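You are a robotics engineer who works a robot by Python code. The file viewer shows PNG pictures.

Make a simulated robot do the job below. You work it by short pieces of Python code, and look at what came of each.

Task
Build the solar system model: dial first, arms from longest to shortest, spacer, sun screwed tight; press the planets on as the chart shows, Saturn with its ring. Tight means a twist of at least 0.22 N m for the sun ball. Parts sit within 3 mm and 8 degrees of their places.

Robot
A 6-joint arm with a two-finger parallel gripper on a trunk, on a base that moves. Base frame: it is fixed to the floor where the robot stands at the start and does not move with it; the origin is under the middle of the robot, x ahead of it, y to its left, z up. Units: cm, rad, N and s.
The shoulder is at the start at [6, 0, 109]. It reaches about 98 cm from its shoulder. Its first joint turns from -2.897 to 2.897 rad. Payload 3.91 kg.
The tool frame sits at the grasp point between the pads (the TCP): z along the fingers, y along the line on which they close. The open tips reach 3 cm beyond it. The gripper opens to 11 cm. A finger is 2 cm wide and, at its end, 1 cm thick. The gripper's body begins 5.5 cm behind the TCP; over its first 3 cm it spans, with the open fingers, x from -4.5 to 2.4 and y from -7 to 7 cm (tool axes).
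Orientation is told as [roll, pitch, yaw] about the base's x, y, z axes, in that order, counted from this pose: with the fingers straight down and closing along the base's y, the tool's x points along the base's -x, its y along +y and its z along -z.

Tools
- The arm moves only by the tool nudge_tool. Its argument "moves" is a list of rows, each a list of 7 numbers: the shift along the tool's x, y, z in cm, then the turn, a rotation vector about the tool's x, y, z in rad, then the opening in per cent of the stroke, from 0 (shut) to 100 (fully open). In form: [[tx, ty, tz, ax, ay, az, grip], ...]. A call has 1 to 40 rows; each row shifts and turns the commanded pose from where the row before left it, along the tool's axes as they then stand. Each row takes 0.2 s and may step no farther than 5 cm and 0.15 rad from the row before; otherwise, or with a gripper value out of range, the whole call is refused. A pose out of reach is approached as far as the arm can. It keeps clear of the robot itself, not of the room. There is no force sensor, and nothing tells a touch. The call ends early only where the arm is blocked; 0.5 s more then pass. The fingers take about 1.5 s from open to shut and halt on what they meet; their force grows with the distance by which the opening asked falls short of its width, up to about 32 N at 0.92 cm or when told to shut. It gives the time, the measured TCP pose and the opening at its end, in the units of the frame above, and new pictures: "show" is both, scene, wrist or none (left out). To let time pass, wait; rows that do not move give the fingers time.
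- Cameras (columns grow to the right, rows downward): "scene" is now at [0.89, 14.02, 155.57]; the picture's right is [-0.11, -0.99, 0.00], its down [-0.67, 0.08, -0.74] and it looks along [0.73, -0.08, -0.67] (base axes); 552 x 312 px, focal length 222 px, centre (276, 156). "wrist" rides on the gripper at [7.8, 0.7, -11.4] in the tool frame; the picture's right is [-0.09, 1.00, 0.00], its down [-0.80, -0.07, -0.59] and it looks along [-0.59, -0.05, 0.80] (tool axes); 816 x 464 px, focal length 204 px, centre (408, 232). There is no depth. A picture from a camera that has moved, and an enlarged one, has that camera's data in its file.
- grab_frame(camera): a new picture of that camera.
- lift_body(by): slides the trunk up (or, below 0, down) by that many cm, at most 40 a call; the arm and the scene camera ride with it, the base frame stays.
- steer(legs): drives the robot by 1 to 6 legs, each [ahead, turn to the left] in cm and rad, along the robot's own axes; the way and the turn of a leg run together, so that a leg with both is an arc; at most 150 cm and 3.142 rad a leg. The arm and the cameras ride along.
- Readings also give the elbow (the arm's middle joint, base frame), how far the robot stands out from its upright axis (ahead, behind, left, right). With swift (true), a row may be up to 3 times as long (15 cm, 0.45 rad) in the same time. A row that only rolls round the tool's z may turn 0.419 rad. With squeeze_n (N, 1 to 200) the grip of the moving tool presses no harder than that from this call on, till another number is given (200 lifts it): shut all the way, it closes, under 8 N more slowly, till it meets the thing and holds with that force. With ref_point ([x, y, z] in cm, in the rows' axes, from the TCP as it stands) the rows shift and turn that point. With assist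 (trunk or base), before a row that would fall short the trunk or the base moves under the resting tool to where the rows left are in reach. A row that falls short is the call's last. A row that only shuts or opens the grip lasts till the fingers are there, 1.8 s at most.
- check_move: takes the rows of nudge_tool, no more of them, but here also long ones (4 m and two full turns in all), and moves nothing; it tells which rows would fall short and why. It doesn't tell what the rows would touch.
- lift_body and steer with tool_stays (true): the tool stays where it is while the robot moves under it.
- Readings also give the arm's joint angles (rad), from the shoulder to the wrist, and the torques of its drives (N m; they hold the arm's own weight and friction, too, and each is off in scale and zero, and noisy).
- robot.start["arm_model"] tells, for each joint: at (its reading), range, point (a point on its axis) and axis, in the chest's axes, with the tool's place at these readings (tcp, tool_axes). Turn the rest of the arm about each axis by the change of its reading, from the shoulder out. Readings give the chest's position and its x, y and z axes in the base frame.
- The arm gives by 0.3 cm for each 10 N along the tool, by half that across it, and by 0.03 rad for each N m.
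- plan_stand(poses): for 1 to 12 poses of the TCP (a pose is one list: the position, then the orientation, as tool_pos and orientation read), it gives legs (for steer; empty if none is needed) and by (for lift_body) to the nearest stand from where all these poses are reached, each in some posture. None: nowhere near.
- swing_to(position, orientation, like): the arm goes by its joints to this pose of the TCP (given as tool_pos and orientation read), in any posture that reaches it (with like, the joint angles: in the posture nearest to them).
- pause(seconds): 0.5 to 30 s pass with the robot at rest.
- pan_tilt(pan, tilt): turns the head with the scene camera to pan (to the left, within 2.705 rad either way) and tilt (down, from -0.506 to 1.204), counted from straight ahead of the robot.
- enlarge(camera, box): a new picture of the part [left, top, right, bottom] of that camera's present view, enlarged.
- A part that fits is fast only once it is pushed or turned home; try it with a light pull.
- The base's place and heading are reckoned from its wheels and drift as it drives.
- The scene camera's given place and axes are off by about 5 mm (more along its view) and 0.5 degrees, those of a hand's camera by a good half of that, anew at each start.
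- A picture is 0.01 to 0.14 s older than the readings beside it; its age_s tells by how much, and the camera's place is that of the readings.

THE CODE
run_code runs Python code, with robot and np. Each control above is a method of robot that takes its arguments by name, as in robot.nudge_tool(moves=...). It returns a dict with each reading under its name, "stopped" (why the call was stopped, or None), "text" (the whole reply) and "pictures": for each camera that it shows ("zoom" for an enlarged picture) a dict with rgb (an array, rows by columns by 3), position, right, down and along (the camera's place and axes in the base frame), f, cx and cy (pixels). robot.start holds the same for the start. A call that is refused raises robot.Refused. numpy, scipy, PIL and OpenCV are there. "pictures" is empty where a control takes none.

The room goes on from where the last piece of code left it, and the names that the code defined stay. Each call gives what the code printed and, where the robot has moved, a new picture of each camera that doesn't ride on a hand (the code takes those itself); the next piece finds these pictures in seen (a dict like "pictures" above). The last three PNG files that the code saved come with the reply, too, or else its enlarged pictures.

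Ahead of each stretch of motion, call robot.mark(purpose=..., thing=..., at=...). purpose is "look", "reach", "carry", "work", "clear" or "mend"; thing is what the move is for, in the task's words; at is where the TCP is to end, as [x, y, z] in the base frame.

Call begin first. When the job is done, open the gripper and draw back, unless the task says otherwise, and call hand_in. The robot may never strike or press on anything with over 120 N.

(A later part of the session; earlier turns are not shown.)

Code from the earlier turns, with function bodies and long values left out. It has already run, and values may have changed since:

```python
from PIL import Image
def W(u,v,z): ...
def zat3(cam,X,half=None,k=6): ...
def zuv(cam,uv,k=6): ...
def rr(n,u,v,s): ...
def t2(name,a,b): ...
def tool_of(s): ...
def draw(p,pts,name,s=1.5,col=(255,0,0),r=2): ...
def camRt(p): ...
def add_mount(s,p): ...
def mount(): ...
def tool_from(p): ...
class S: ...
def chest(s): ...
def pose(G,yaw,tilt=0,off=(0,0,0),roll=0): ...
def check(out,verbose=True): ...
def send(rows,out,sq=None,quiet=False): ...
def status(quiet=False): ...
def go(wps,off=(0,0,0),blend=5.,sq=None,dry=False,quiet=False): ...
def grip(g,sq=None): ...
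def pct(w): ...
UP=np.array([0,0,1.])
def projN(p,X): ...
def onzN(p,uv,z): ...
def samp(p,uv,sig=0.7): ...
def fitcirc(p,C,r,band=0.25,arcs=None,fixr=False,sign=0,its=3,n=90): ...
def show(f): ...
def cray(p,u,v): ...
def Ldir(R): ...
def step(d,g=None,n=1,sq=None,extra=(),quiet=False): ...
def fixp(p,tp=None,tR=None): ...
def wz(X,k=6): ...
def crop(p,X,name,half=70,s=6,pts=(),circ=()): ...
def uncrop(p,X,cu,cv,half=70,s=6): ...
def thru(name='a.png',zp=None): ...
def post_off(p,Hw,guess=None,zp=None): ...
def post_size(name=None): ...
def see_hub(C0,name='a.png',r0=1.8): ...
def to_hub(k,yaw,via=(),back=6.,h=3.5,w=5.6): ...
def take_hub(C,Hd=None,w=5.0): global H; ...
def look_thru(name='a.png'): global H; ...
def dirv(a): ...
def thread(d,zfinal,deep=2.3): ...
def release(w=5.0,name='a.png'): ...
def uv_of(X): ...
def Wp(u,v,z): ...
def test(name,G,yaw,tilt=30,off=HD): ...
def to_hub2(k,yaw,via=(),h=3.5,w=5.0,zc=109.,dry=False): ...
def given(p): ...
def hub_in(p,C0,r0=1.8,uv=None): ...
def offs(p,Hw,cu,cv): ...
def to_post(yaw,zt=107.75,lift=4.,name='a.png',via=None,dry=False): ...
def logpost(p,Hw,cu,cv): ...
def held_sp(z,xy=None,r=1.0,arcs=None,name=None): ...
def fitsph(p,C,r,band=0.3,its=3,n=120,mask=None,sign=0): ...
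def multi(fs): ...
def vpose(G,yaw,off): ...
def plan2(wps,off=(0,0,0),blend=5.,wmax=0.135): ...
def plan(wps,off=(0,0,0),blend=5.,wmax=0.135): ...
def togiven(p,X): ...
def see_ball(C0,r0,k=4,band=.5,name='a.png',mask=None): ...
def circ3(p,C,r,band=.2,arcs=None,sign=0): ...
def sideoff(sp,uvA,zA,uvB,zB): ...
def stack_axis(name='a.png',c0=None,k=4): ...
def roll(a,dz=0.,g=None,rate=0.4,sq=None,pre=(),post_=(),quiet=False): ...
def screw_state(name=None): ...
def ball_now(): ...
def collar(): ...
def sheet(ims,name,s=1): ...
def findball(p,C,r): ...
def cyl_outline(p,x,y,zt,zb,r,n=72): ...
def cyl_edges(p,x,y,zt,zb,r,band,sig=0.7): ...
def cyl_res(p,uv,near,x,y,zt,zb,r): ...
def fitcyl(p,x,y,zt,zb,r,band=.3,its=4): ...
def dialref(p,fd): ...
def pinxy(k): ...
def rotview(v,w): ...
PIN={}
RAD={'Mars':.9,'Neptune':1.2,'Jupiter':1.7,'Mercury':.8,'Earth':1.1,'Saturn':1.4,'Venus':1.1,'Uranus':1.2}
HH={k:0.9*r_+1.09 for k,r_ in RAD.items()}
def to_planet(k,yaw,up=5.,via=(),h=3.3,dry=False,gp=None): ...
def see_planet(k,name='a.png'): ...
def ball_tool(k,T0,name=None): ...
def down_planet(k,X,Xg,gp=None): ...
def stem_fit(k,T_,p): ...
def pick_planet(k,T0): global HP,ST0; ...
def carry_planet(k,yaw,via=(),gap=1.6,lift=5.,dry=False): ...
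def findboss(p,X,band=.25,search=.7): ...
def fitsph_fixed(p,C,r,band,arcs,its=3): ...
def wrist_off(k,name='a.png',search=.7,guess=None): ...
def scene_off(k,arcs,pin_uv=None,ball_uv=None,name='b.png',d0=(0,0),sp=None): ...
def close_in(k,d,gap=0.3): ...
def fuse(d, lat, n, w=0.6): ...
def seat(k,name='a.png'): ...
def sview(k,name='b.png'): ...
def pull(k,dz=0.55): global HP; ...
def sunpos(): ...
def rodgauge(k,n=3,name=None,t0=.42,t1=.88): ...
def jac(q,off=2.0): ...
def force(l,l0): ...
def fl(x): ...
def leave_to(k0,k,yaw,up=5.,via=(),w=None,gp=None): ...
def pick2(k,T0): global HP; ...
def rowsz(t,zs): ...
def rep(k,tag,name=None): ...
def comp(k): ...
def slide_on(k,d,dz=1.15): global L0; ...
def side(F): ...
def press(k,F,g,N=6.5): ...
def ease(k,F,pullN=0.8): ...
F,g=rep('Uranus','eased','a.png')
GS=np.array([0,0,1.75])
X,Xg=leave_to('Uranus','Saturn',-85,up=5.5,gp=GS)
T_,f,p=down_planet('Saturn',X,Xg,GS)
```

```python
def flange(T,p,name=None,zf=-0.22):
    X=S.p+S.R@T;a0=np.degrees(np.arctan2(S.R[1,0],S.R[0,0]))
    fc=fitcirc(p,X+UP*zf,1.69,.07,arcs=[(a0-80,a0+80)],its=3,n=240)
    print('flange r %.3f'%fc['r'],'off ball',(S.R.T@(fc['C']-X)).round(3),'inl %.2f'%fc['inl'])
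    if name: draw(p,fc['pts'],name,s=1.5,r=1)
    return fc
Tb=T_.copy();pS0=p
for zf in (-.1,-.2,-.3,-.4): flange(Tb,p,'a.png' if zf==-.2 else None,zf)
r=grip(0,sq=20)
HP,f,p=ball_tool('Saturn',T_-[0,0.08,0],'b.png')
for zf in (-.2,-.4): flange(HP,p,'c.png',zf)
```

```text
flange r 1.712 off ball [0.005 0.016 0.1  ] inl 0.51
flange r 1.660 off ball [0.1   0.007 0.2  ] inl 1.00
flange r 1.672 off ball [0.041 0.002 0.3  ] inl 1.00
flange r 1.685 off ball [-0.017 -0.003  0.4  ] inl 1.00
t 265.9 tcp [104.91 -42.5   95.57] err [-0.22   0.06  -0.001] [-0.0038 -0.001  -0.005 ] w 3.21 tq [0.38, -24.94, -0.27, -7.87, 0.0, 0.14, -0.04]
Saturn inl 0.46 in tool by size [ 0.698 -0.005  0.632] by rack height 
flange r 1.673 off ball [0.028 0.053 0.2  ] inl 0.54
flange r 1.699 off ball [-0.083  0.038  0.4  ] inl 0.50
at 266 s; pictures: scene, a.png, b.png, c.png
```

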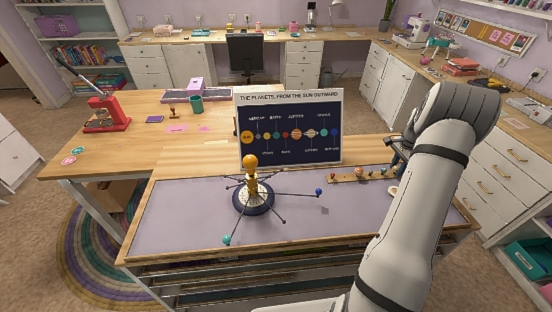

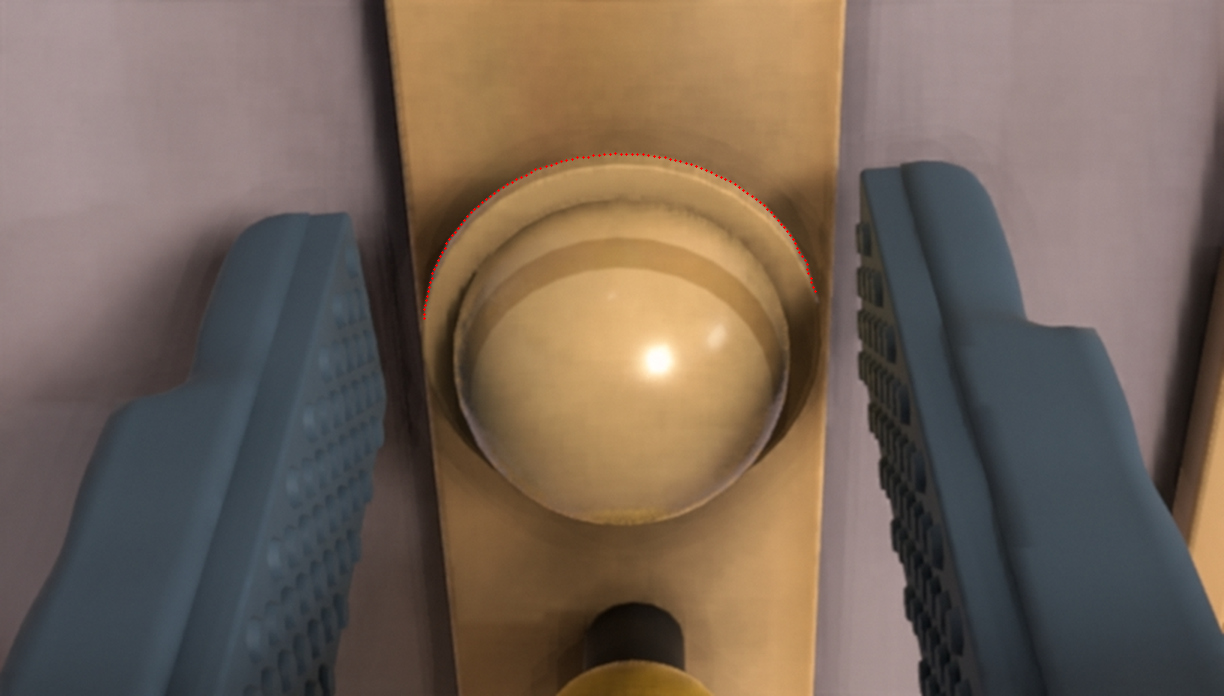

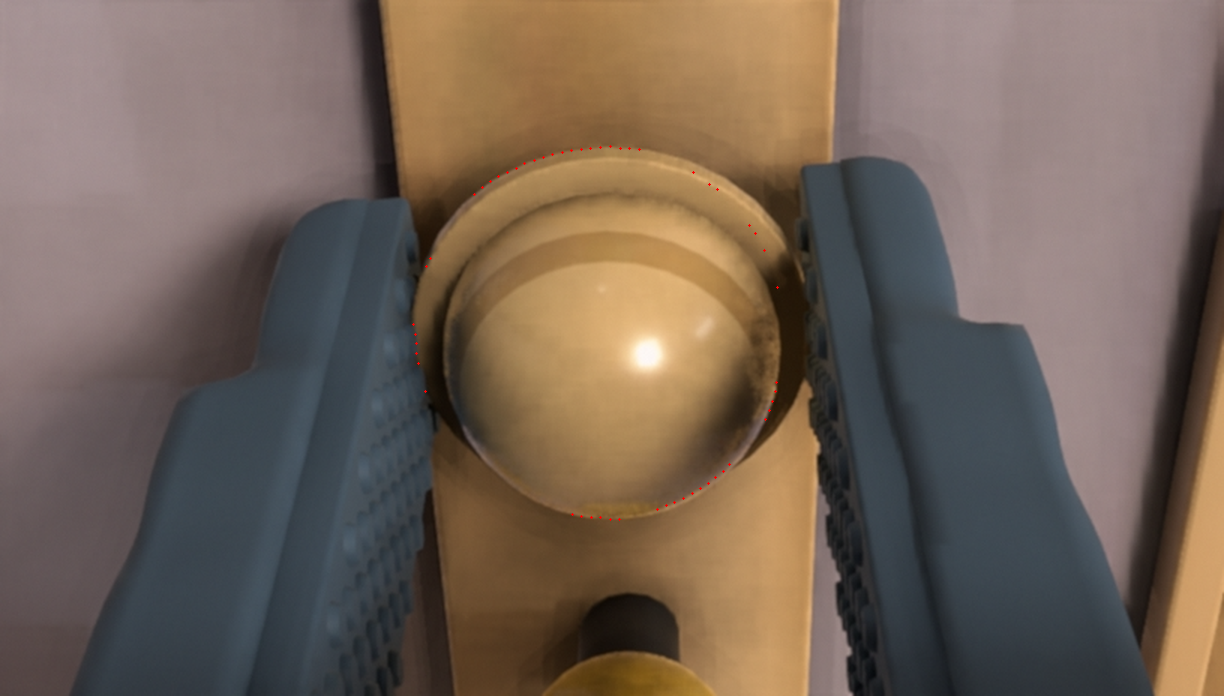

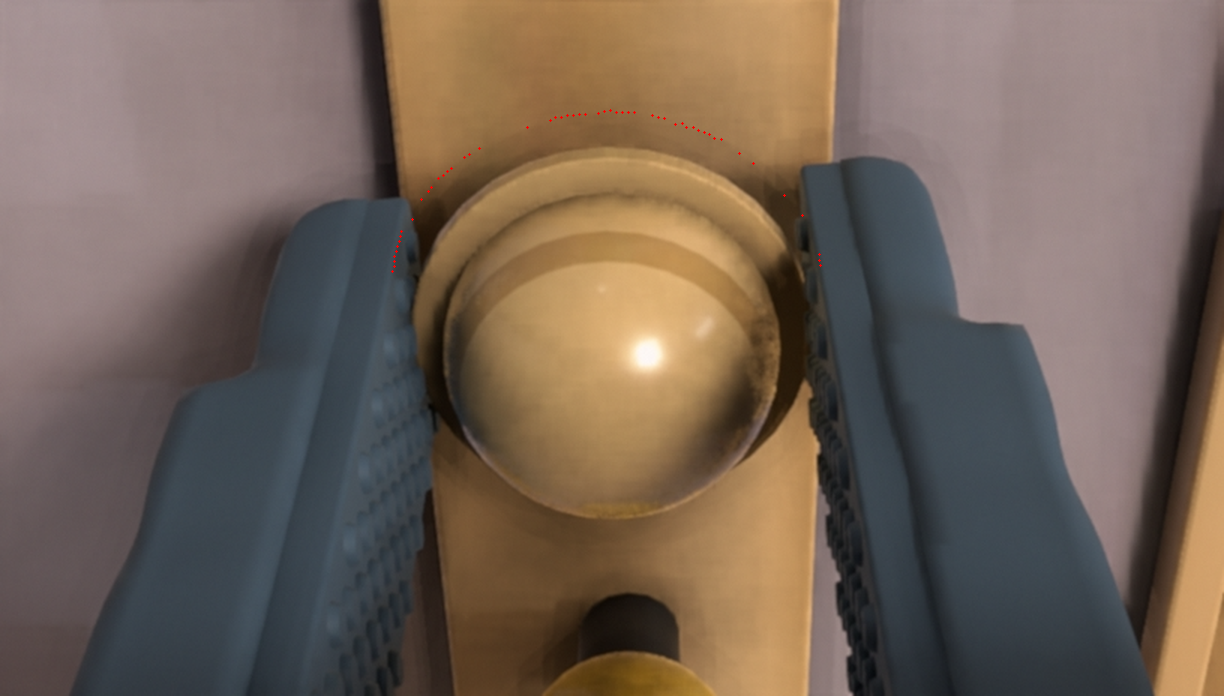

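```python
_bt=ball_tool
def ball_tool(k,T0,name=None):
    if k!='Saturn': return _bt(k,T0,name)
    X0=S.p+S.R@T0;p=wz(X0,6);f=fitsph(p,X0,RAD[k]*.995,.1);f=fitsph(p,f['o']+f['d']*f['D'],f['D']*np.sin(f['al']),.06)
    X=f['o']+f['d']*RAD[k]*.995/np.sin(f['al']);T_=S.R.T@(X-S.p)
    print(k,'inl %.2f'%f['inl'],'in tool by size',T_.round(3))
    if name: draw(p,f['pts'],name,s=1.5,r=1)
    return T_,f,p
T1,f,p=ball_tool('Saturn',np.array([-0.16,0,1.81]),'a.png')
dt=S.R.T@f['d'];ot=S.R.T@(f['o']-S.p);HP=ot+dt*(1.81-ot[2])/dt[2];print(HP)
for zf in (-.3,-.4): flange(HP,p,'b.png',zf)
```

```text
Saturn inl 0.58 in tool by size [-0.135 -0.001  1.739]
[-0.17748271 -0.00560441  1.81      ]
flange r 1.671 off ball [0.051 0.002 0.3  ] inl 0.85
flange r 1.683 off ball [-0.007 -0.005  0.4  ] inl 0.86
at 266 s; pictures: a.png, b.png
```

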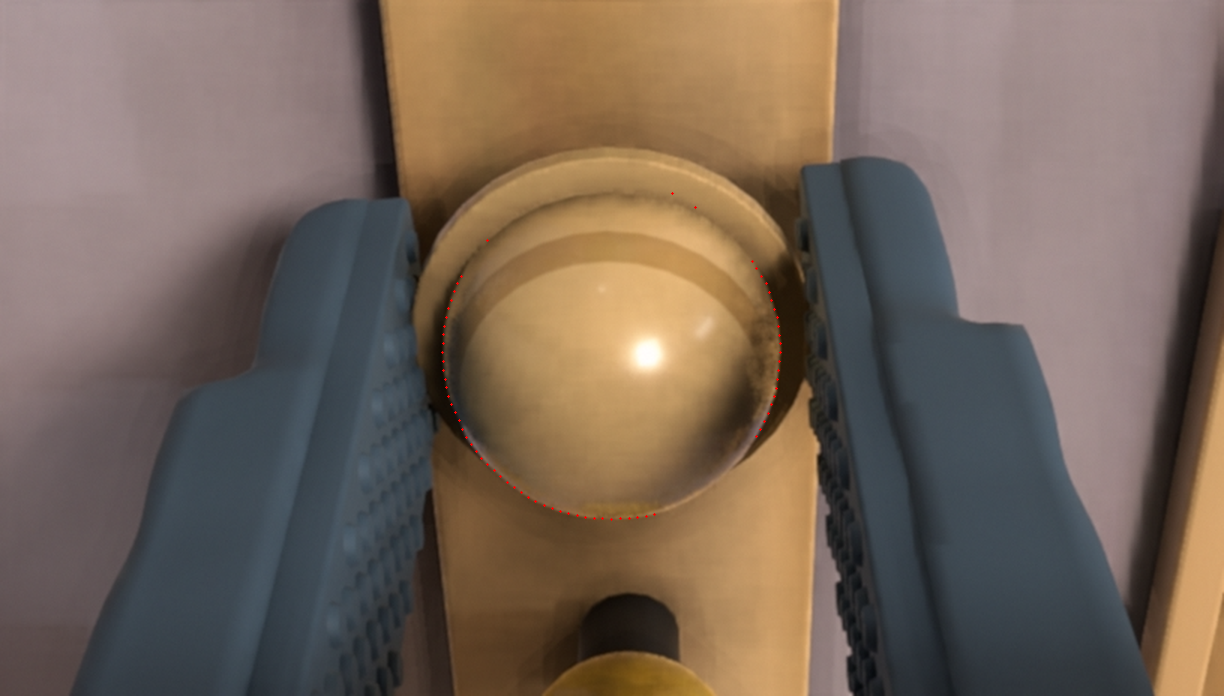

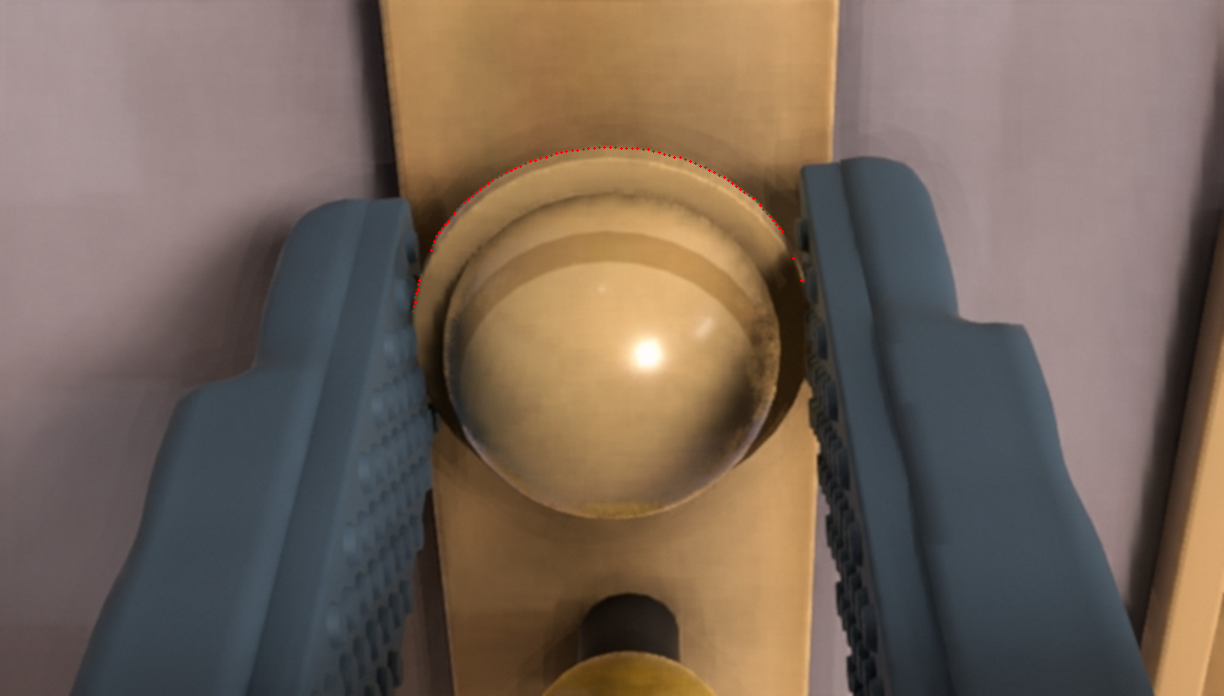

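```python
HP=np.array([-0.16,-0.003,1.78])
robot.mark(purpose='carry',thing='Saturn',at=fl(PIN['Saturn']+UP*(HH['Saturn']+HP[2])))
carry_planet('Saturn',-85,lift=9.5,gap=1.8)
Tn,f,p=ball_tool('Saturn',HP);flange(HP,p,'c.png',-.38)
d,f,p=wrist_off('Saturn');sview('Saturn')
```

```text
rows 21 ik err 0.00 limit margin 0.15 min j6 0.73 max dq 0.13 end q [-0.25  0.    0.    2.41 -0.    0.73  1.76]
t 270.4 tcp [ 70.42  -5.71 103.07] err [-0.036  0.342 -0.329] [-0.0047 -0.0024 -0.0067] w 3.21 tq [0.01, -8.51, -0.3, -6.2, -0.08, -0.04, 0.03]
Saturn inl 0.51 in tool by size [-0.188 -0.019  1.855]
flange r 1.675 off ball [ 0.001 -0.001  0.38 ] inl 0.91
boss inl 0.46 size -0.001 offset world [ 0.148 -0.247] tool [-0.286  0.032] foot gap to pin tip 1.60 pin given [70.64 -6.11 96.52]
at 270 s; pictures: scene, c.png, a.png, b.png
```

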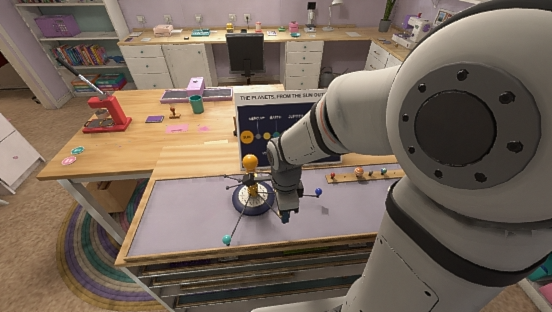

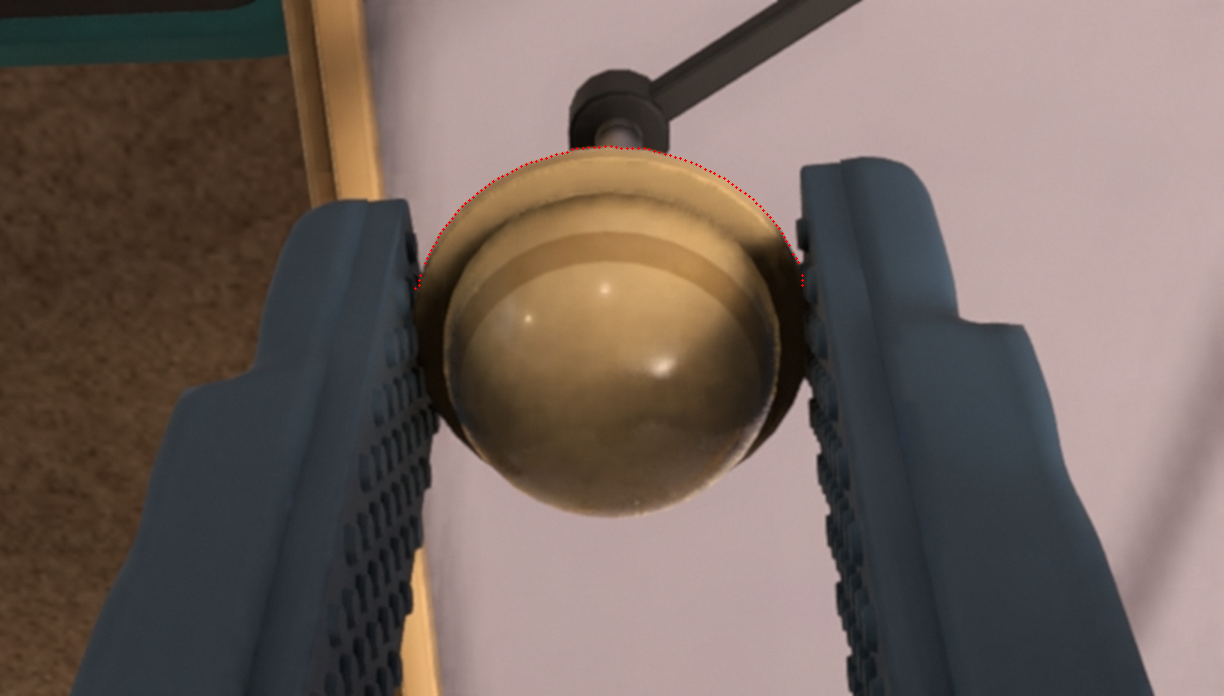

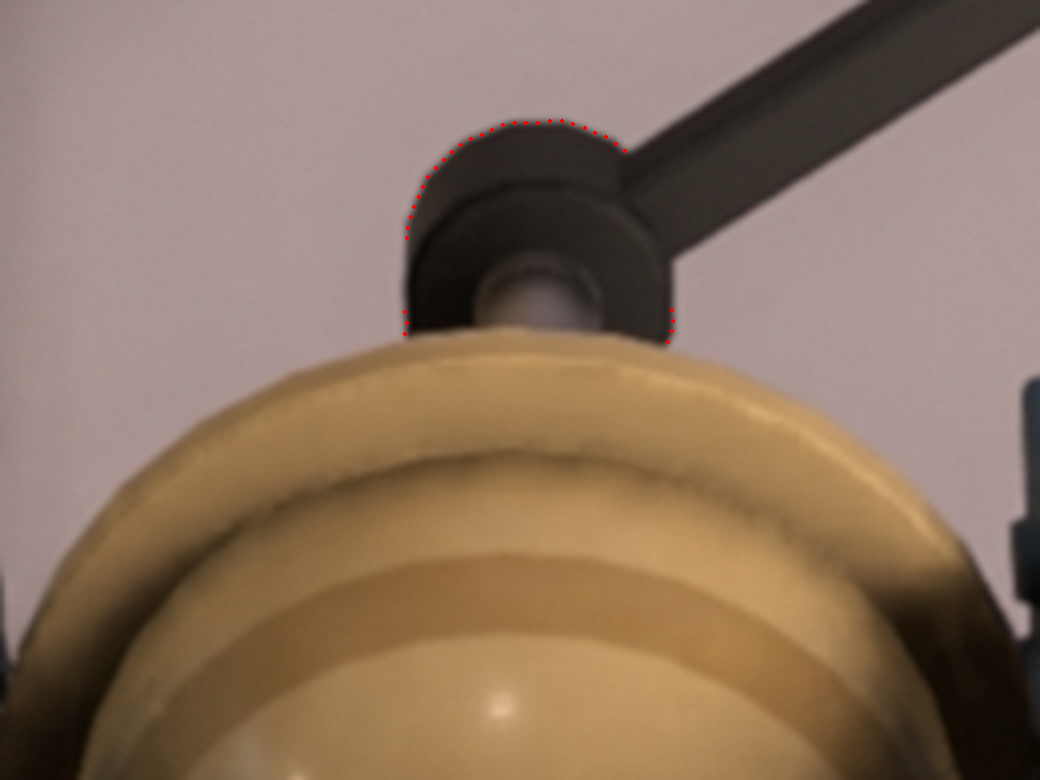

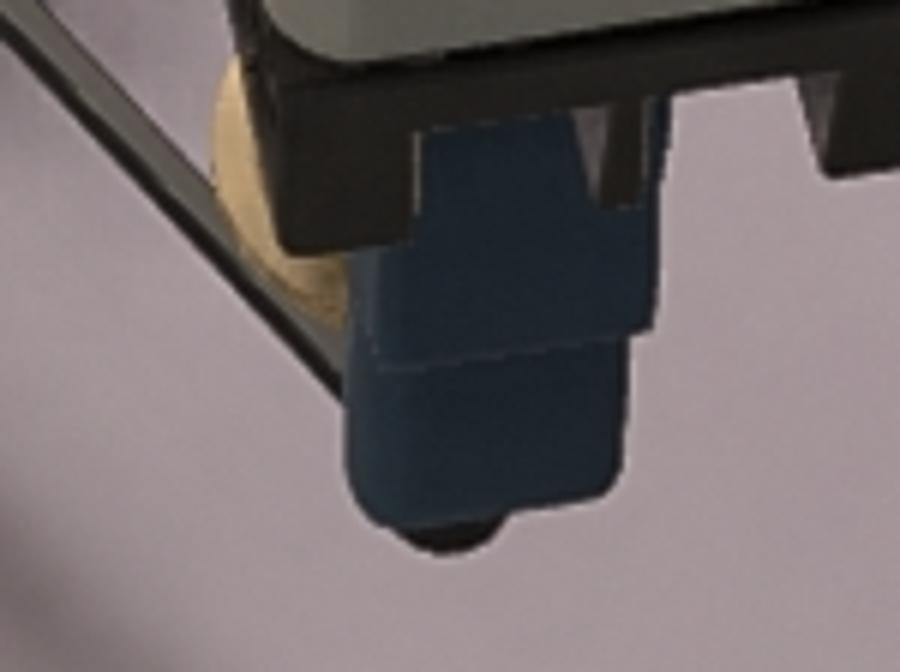

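```python
d,f,p=close_in('Saturn',d);sview('Saturn')
```

```text
rows 5 ik err 0.00 limit margin 0.14 min j6 0.68 max dq 0.02 end q [-0.24  0.03  0.    2.43 -0.    0.68  1.75]
t 271.7 tcp [ 70.66  -6.08 101.84] err [ 0.055  0.136 -0.059] [-0.003   0.0004 -0.0056] w 3.21 tq [0.63, -9.09, -0.34, -6.6, 0.02, -0.1, -0.07]
boss inl 0.35 size +0.000 offset world [-0.053  0.004] tool [ 0.025 -0.046] foot gap to pin tip 0.26 pin given [70.66 -6.21 96.63]
at 272 s; pictures: scene, a.png, b.png
```

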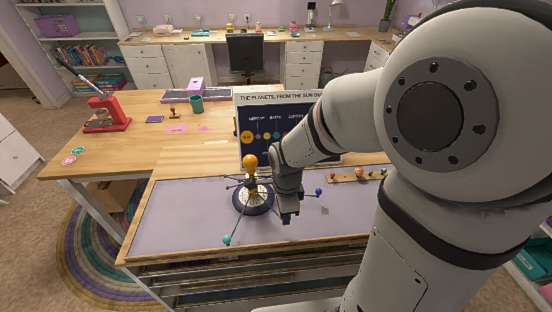

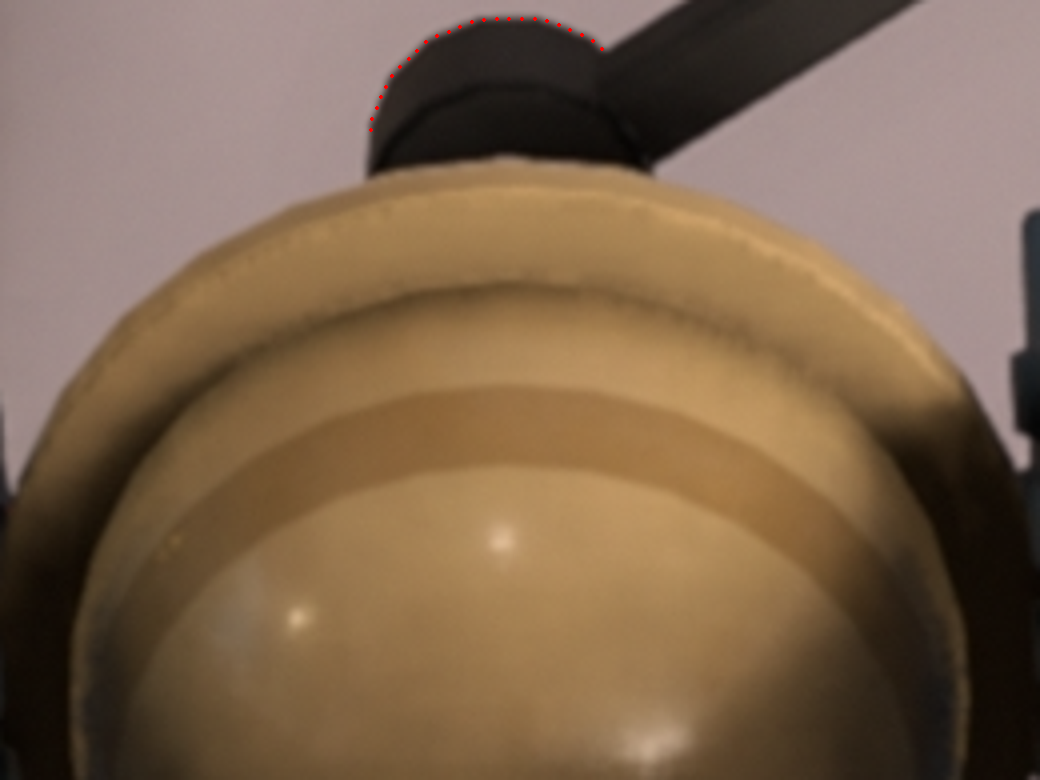

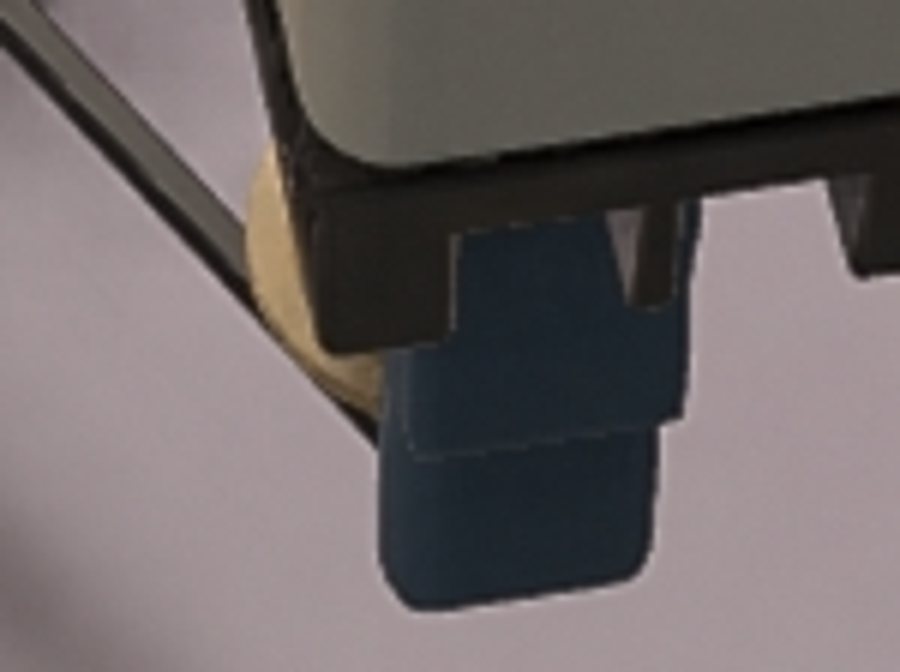

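```python
F,g=slide_on('Saturn',0.5*(d-0.055*S.R[:2,0]),1.12)
```

```text
slid t 272.8 cmd z 100.78 read z 100.73 F [1.7 0.4 0.4] tq [-0.15, -8.81, -0.46, -5.63, -0.07, 0.29, 0.02]
Saturn inl 0.45 in tool by size [-0.193 -0.02   1.862]
stem foot off the ball axis [0.097 0.167] inl 0.76
SEAT gap foot-boss -0.02 side 0.03 boss inl 0.28 ball shift [ 0.02 -0.01  0.  ]
at 273 s; pictures: scene, a.png
```

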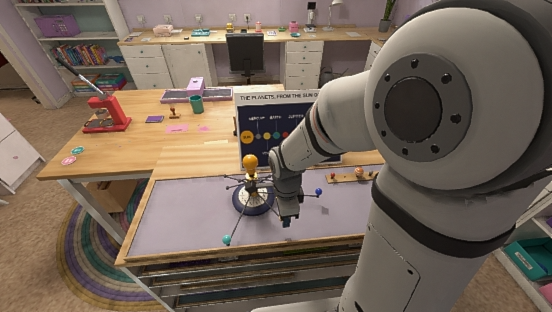

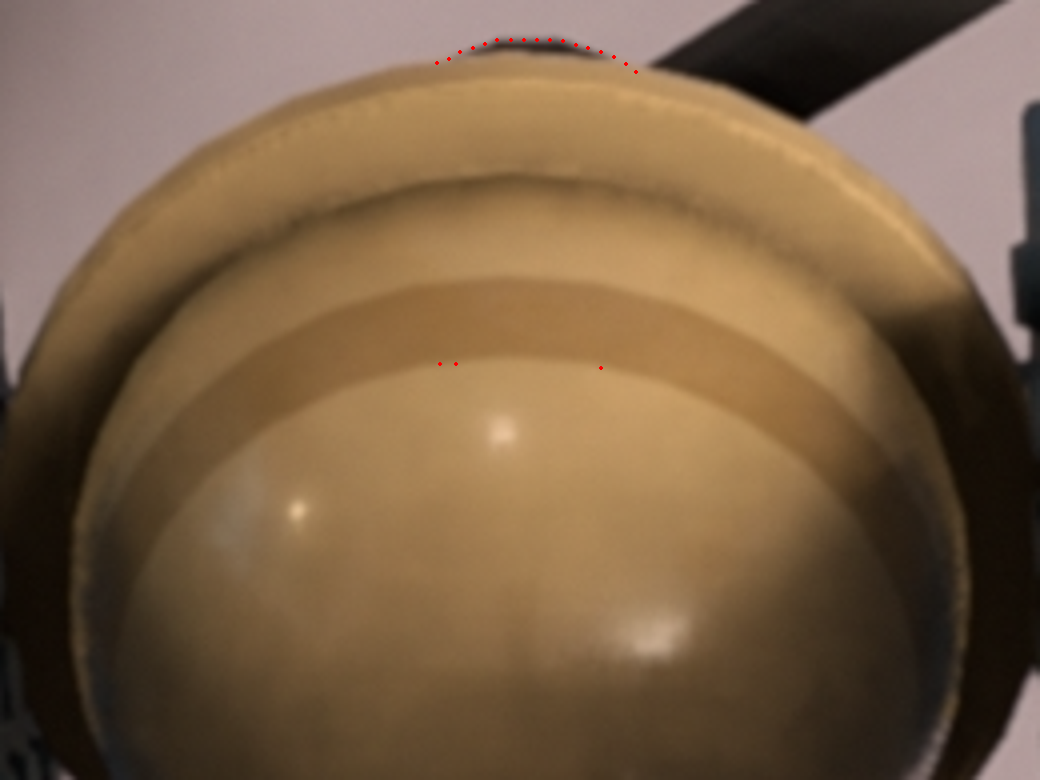

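```python
F,g=press('Saturn',F,g)
```

```text
pressed t 273.4 cmd z 100.37 read z 100.59 F [ 0.  -0.6 10.6] tq [0.57, -6.46, -0.28, -3.85, 0.11, -0.22, -0.08]
Saturn inl 0.50 in tool by size [-0.149 -0.006  1.791]
stem foot off the ball axis [0.105 0.124] inl 0.88
SEAT gap foot-boss -0.02 side 0.03 boss inl 0.29 ball shift [ 0.02 -0.    0.  ]
at 273 s; pictures: scene, b.png
```

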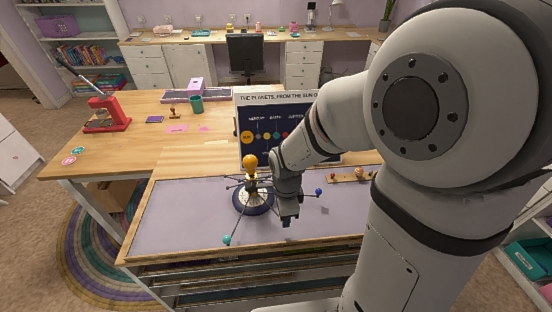

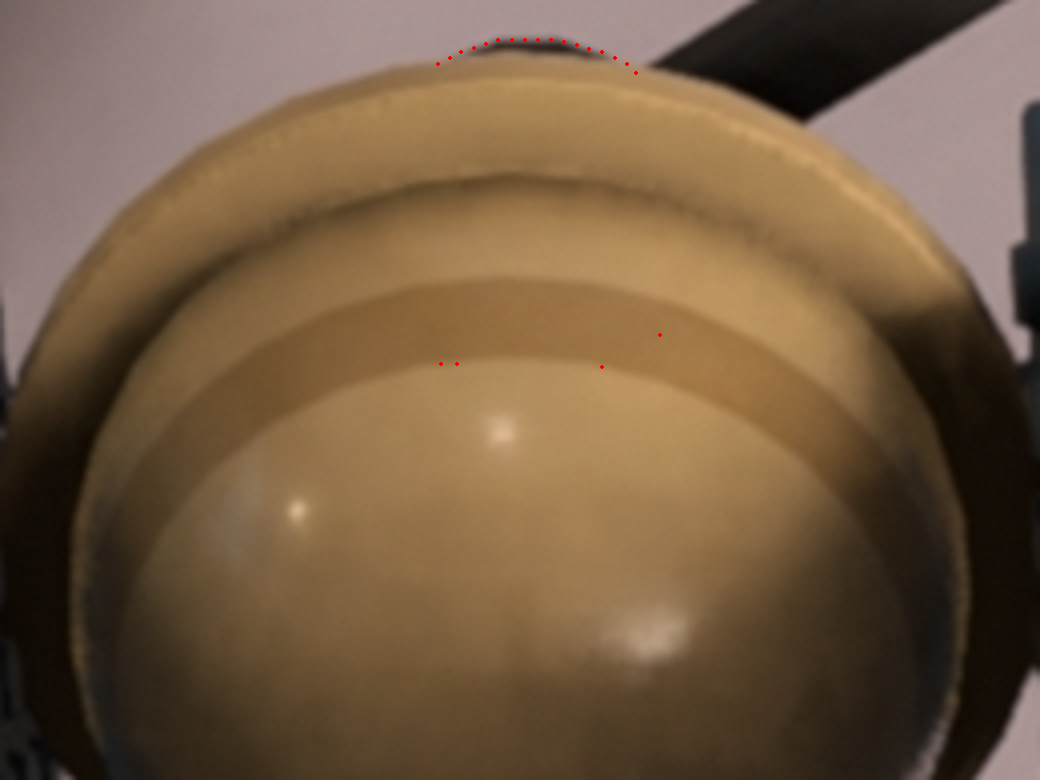

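```python
rowsz(side(F),[.3,.2]);F,g=rep('Saturn','eased','a.png')
```

```text
eased t 274.1 cmd z 100.87 read z 100.63 F [-1.2  0.5 -3.3] tq [0.81, -11.06, -0.28, -7.76, -0.1, -0.43, -0.06]
Saturn inl 0.52 in tool by size [-0.148 -0.006  1.787]
stem foot off the ball axis [0.109 0.106] inl 0.88
SEAT gap foot-boss -0.02 side 0.02 boss inl 0.26 ball shift [ 0.02 -0.    0.  ]
at 274 s; pictures: scene, a.png
```

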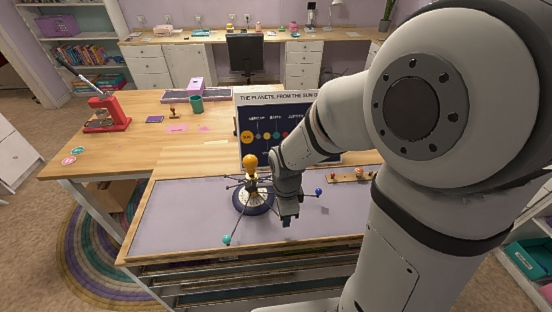

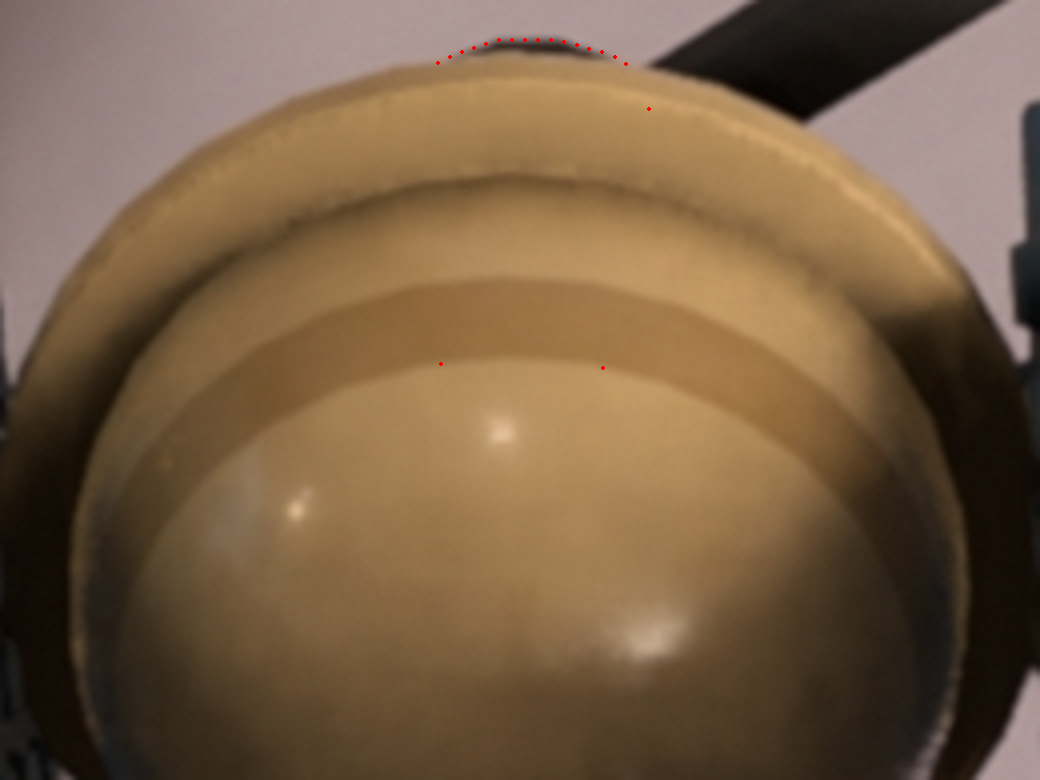

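```python
SAT=np.mean([np.array(l['tp']) for l in S.log[-3:]],0)+S.R@HP;SATc=S.p+S.R@HP;print('Saturn at',SAT.round(2),'cmd',SATc.round(2))
RING=np.array([94.7,-41.4,92.4]);GR=np.array([0,0,2.05])
robot.mark(purpose='clear',thing='Saturn',at=fl(S.p));grip(pct(4.6),sq=200)
pg,Rg=vpose(RING,-85,GR)
robot.mark(purpose='reach',thing="Saturn's ring",at=fl(pg))
go([(S.p+4.5*UP,S.R,S.g,2.5,2.),(pg+7.5*UP,Rg,pct(6.5),4.5,3.),(pg+3.0*UP,Rg,pct(6.5),2.)],GR)
p=wz(RING,5);Image.fromarray(p['rgb']).resize((1224,696),Image.LANCZOS).save('a.png');sview('Saturn')
```

```text
Saturn at [70.6  -6.27 98.91] cmd [70.67 -6.38 99.09]
t 274.7 tcp [ 70.62  -6.09 100.75] err [ 0.02   0.141 -0.117] [-0.0047 -0.0042 -0.0061] w 4.62 tq [-0.02, -10.16, -0.37, -5.63, -0.05, -0.07, 0.01]
rows 15 ik err 0.00 limit margin 0.14 min j6 0.68 max dq 0.13 end q [0.7  0.54 0.   1.81 0.   0.79 0.81]
t 278.1 tcp [ 94.53 -41.34  97.25] err [-0.172  0.059 -0.195] [-0.0048 -0.0041 -0.005 ] w 6.51 tq [0.56, -19.97, -0.31, -6.6, -0.08, -0.01, -0.06]
at 278 s; pictures: scene, a.png, b.png
```

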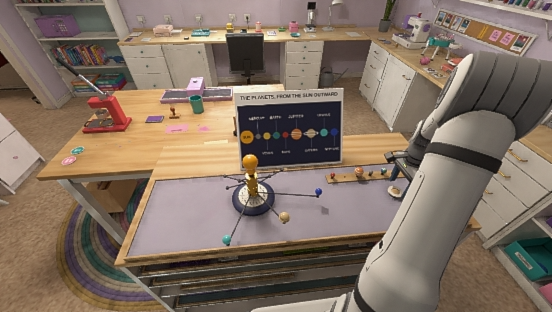

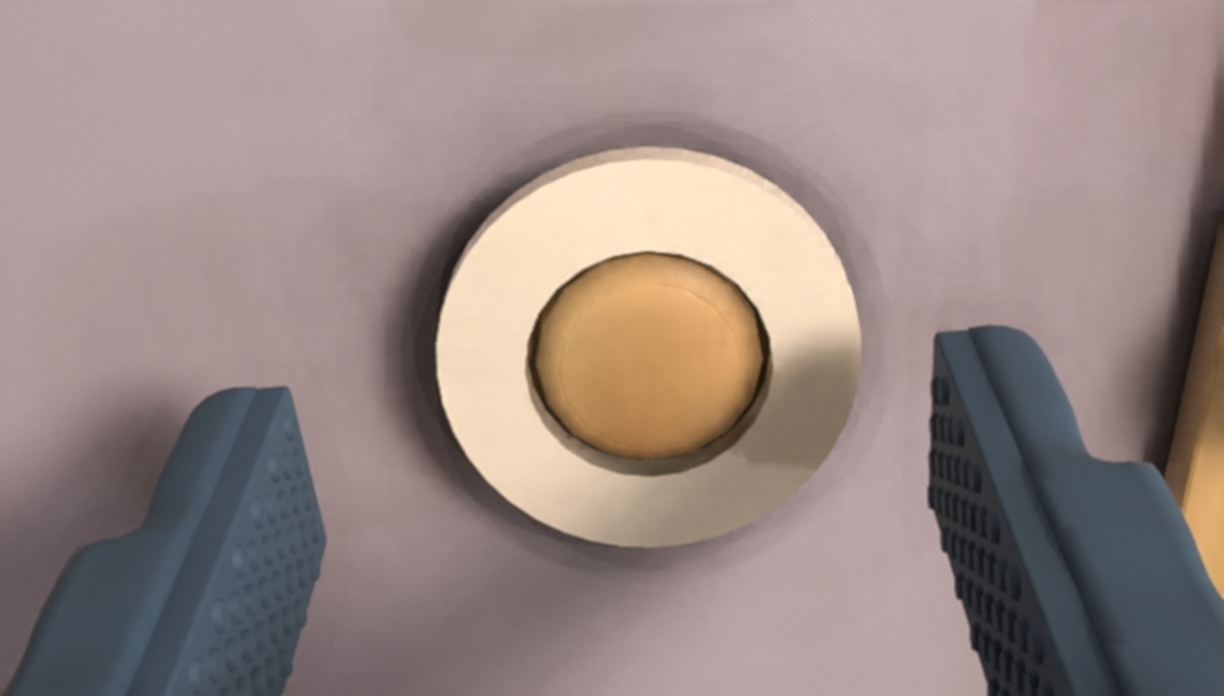

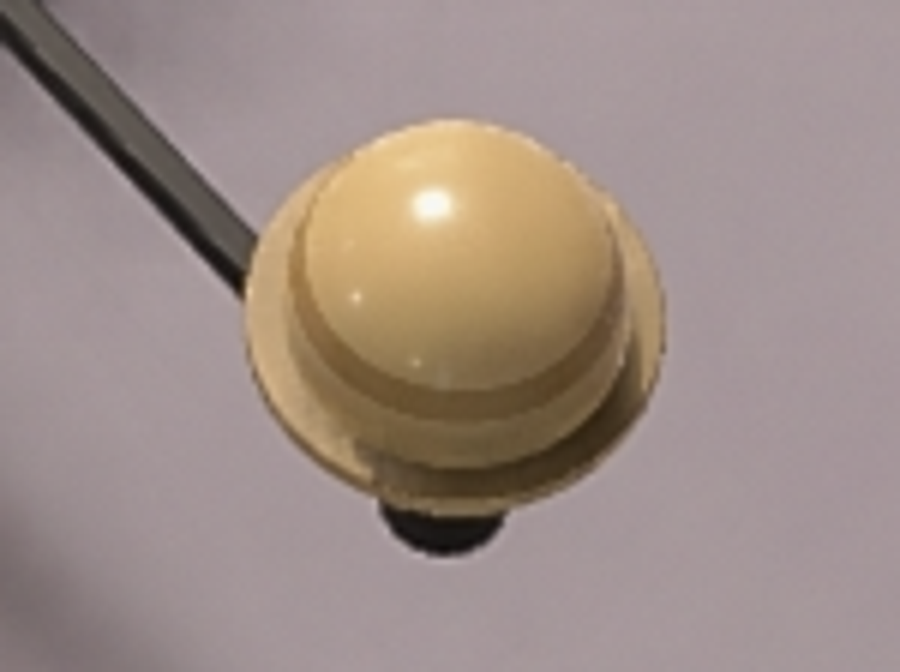

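```python
a0=np.degrees(np.arctan2(S.R[1,0],S.R[0,0]))
p=wz(RING,6);pg_=given(p)
C0=RING-(S.mp-S.p)+S.R@[0,.3,0]
fo=fitcirc(p,C0,2.55,.4,arcs=[(a0+80,a0+280)]);fi=fitcirc(p,fo['C'],1.45,.12,arcs=[(a0-80,a0+80)],sign=1)
fo2=fitcirc(p,fo['C'],fo['r'],.08,n=180);fi2=fitcirc(p,fo['C'],1.46,.06,n=180)
for f_ in (fo,fi,fo2,fi2): print(f_['C'].round(3),round(f_['r'],3),round(f_['inl'],2),'given',togiven(p,f_['C']).round(2))
for t in (.3,.35,.4,.45):
    fb=fitcirc(p,fo2['C']-UP*t,fo2['r'],.06,arcs=[(a0-45,a0+45)],fixr=True,n=180);print(t,(S.R.T@(fb['C']-fo2['C'])).round(3))
draw(p,np.vstack([fo2['pts'],fi2['pts']]),'a.png',s=1.5,r=1)
sp=zat3('scene',RING);crop(sp,RING,'b.png',half=75,s=6)
fs=fitcirc(sp,RING+[-.3,0,0],2.55,.6);print('scene',fs['C'].round(2),fs['r'],fs['inl'])
print('tool',(S.R.T@(fo2['C']-S.p)).round(3))
```

```text
[ 95.13  -41.472  92.595] 2.479 1.0 given [ 94.97 -41.41  92.41]
[ 95.137 -41.473  92.595] 1.436 1.0 given [ 94.98 -41.41  92.41]
[ 95.133 -41.478  92.595] 2.475 0.87 given [ 94.98 -41.42  92.41]
[ 95.139 -41.478  92.595] 1.44 1.0 given [ 94.98 -41.42  92.41]
0.3 [0.03  0.007 0.3  ]
0.35 [0.014 0.005 0.35 ]
0.4 [-0.002  0.004  0.4  ]
0.45 [-0.018  0.004  0.45 ]
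scene [ 94.6  -41.75  92.4 ] 2.504925706346012 0.7888888888888889
tool [-0.251  0.362  4.855]
at 278 s; pictures: a.png, b.png
```

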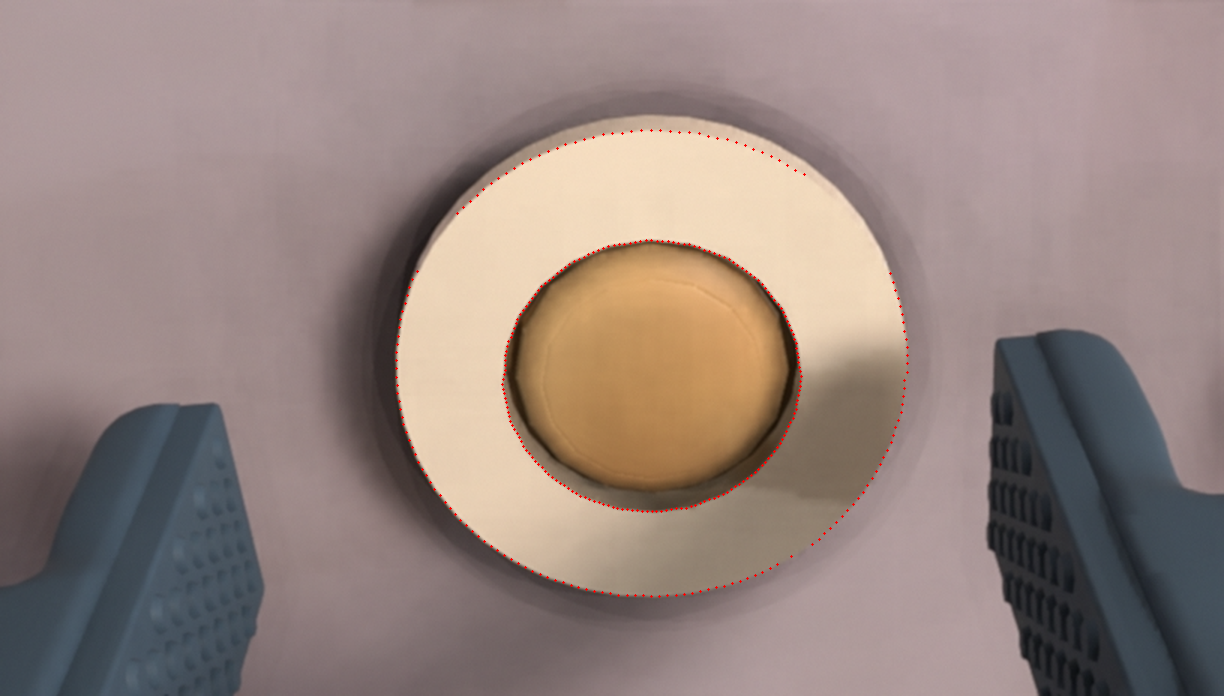

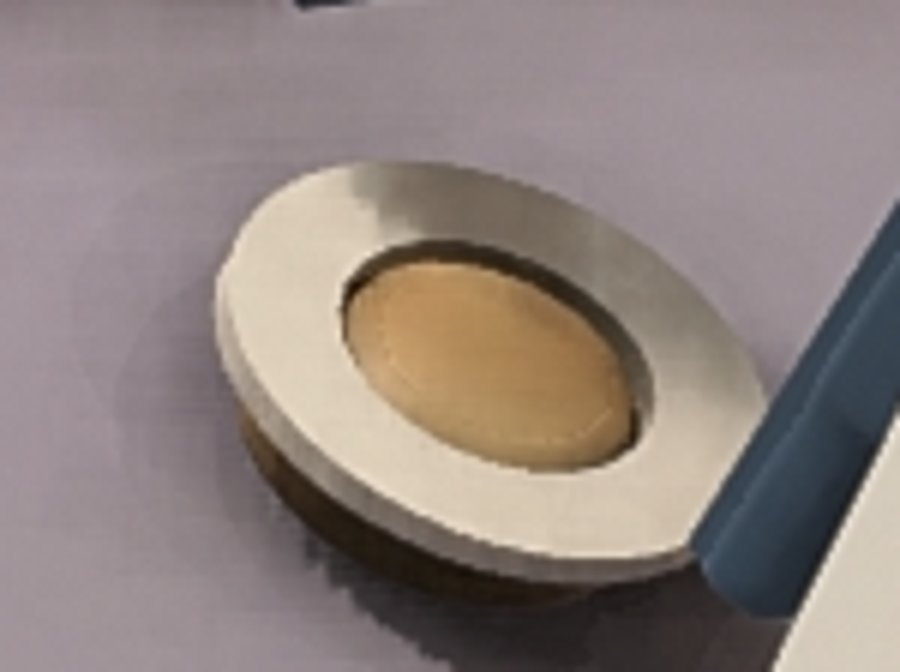

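```python
Xr=fo2['C']-S.R[:,0]*0.03;tg=0.65*Xr+0.35*togiven(p,Xr);tg[2]=92.35;pg=tg-S.R@GR
rows,out=plan([(pg+1.5*UP,S.R,pct(5.9),1.6,.8),(pg,S.R,pct(5.9),.9)])
for x in rows: x[6]=pct(5.9)
send(rows,out)
def ring_tool(T0,name='a.png',r=2.5):
    X=S.p+S.R@T0;p=wz(X,6);a0=np.degrees(np.arctan2(S.R[1,0],S.R[0,0]))
    fo=fitcirc(p,X,r,.25,arcs=[(a0+115,a0+245)],fixr=True);fi=fitcirc(p,fo['C'],1.455,.15,arcs=[(a0-80,a0+80)],sign=1,fixr=True)
    fi=fitcirc(p,fi['C'],1.455,.06,n=180);fo=fitcirc(p,fi['C'],fi['r']*2.475/1.44,.06,n=180)
    o=p['position'];C=o+(fi['C']-o)*r/fo['r']
    print('ring outer',(S.R.T@(fo['C']-S.p)).round(3),round(fo['r'],3),round(fo['inl'],2),'inner',(S.R.T@(fi['C']-S.p)).round(3),round(fi['r'],3),round(fi['inl'],2),'by size',(S.R.T@(C-S.p)).round(3))
    if name: draw(p,np.vstack([fo['pts'],fi['pts']]),name,s=1.5,r=1)
    return S.R.T@(C-S.p),p
TR,p=ring_tool(GR)
```

```text
t 279.4 tcp [ 94.98 -41.42  94.23] err [-0.116  0.069 -0.169] [-0.0042 -0.004  -0.0052] w 5.93 tq [0.75, -21.26, -0.2, -6.33, -0.01, -0.04, -0.05]
ring outer [-0.175  0.105  2.05 ] 2.52 0.88 inner [-0.177  0.108  2.05 ] 1.469 1.0 by size [-0.115  0.114  1.945]
at 279 s; pictures: scene, a.png
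```

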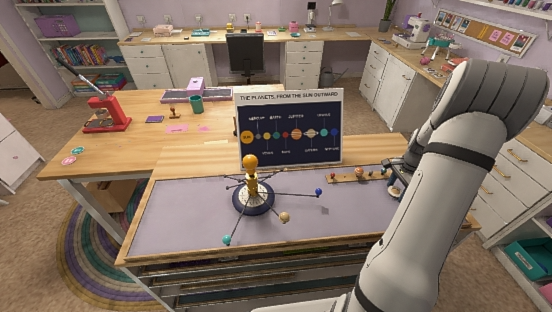

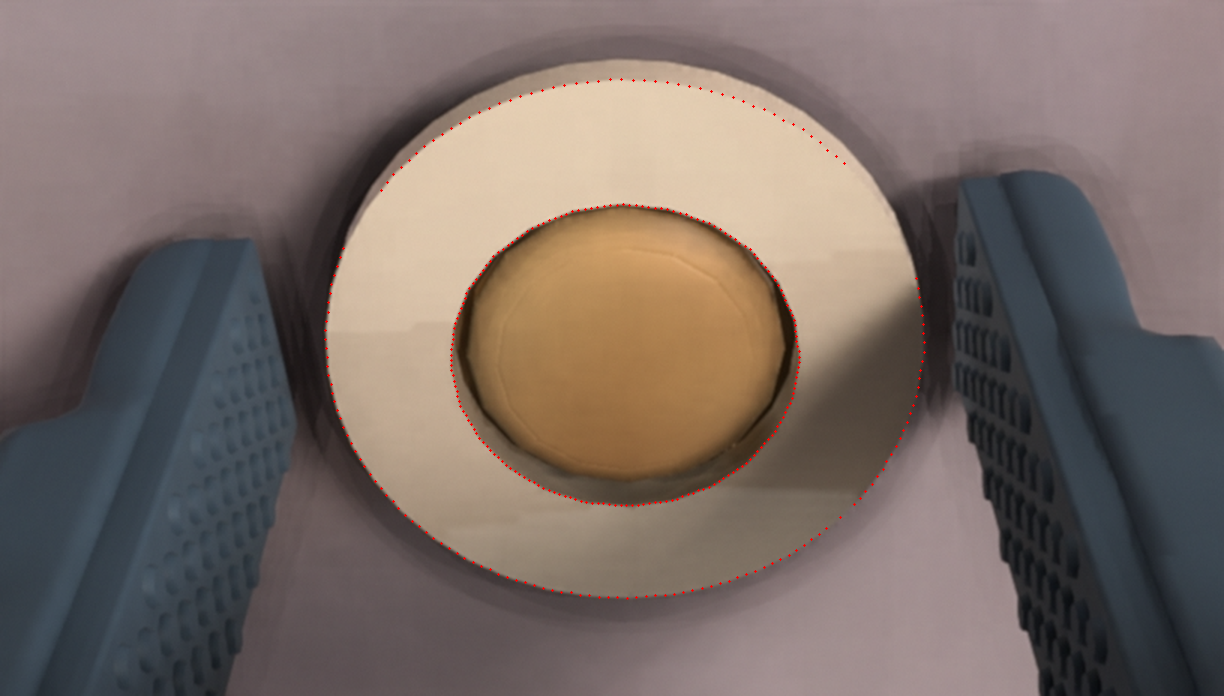

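```python
send([[0,0.07,0,0,0,0,0.],[0,0,0,0,0,0,0.]],[(S.p+S.R@[0,0.07,0],S.R)],sq=15)
TR,p=ring_tool(TR-[0,.11,0])
```

```text
t 280.8 tcp [ 95.07 -41.5   94.36] err [-0.084 -0.041 -0.041] [-0.002  -0.0021 -0.0041] w 4.92 tq [0.19, -19.95, -0.35, -6.53, -0.02, 0.03, -0.03]
ring outer [-0.056  0.001  1.945] 2.487 0.85 inner [-0.058  0.004  1.945] 1.451 0.93 by size [-0.098 -0.     2.012]
at 281 s; pictures: scene, a.png
```

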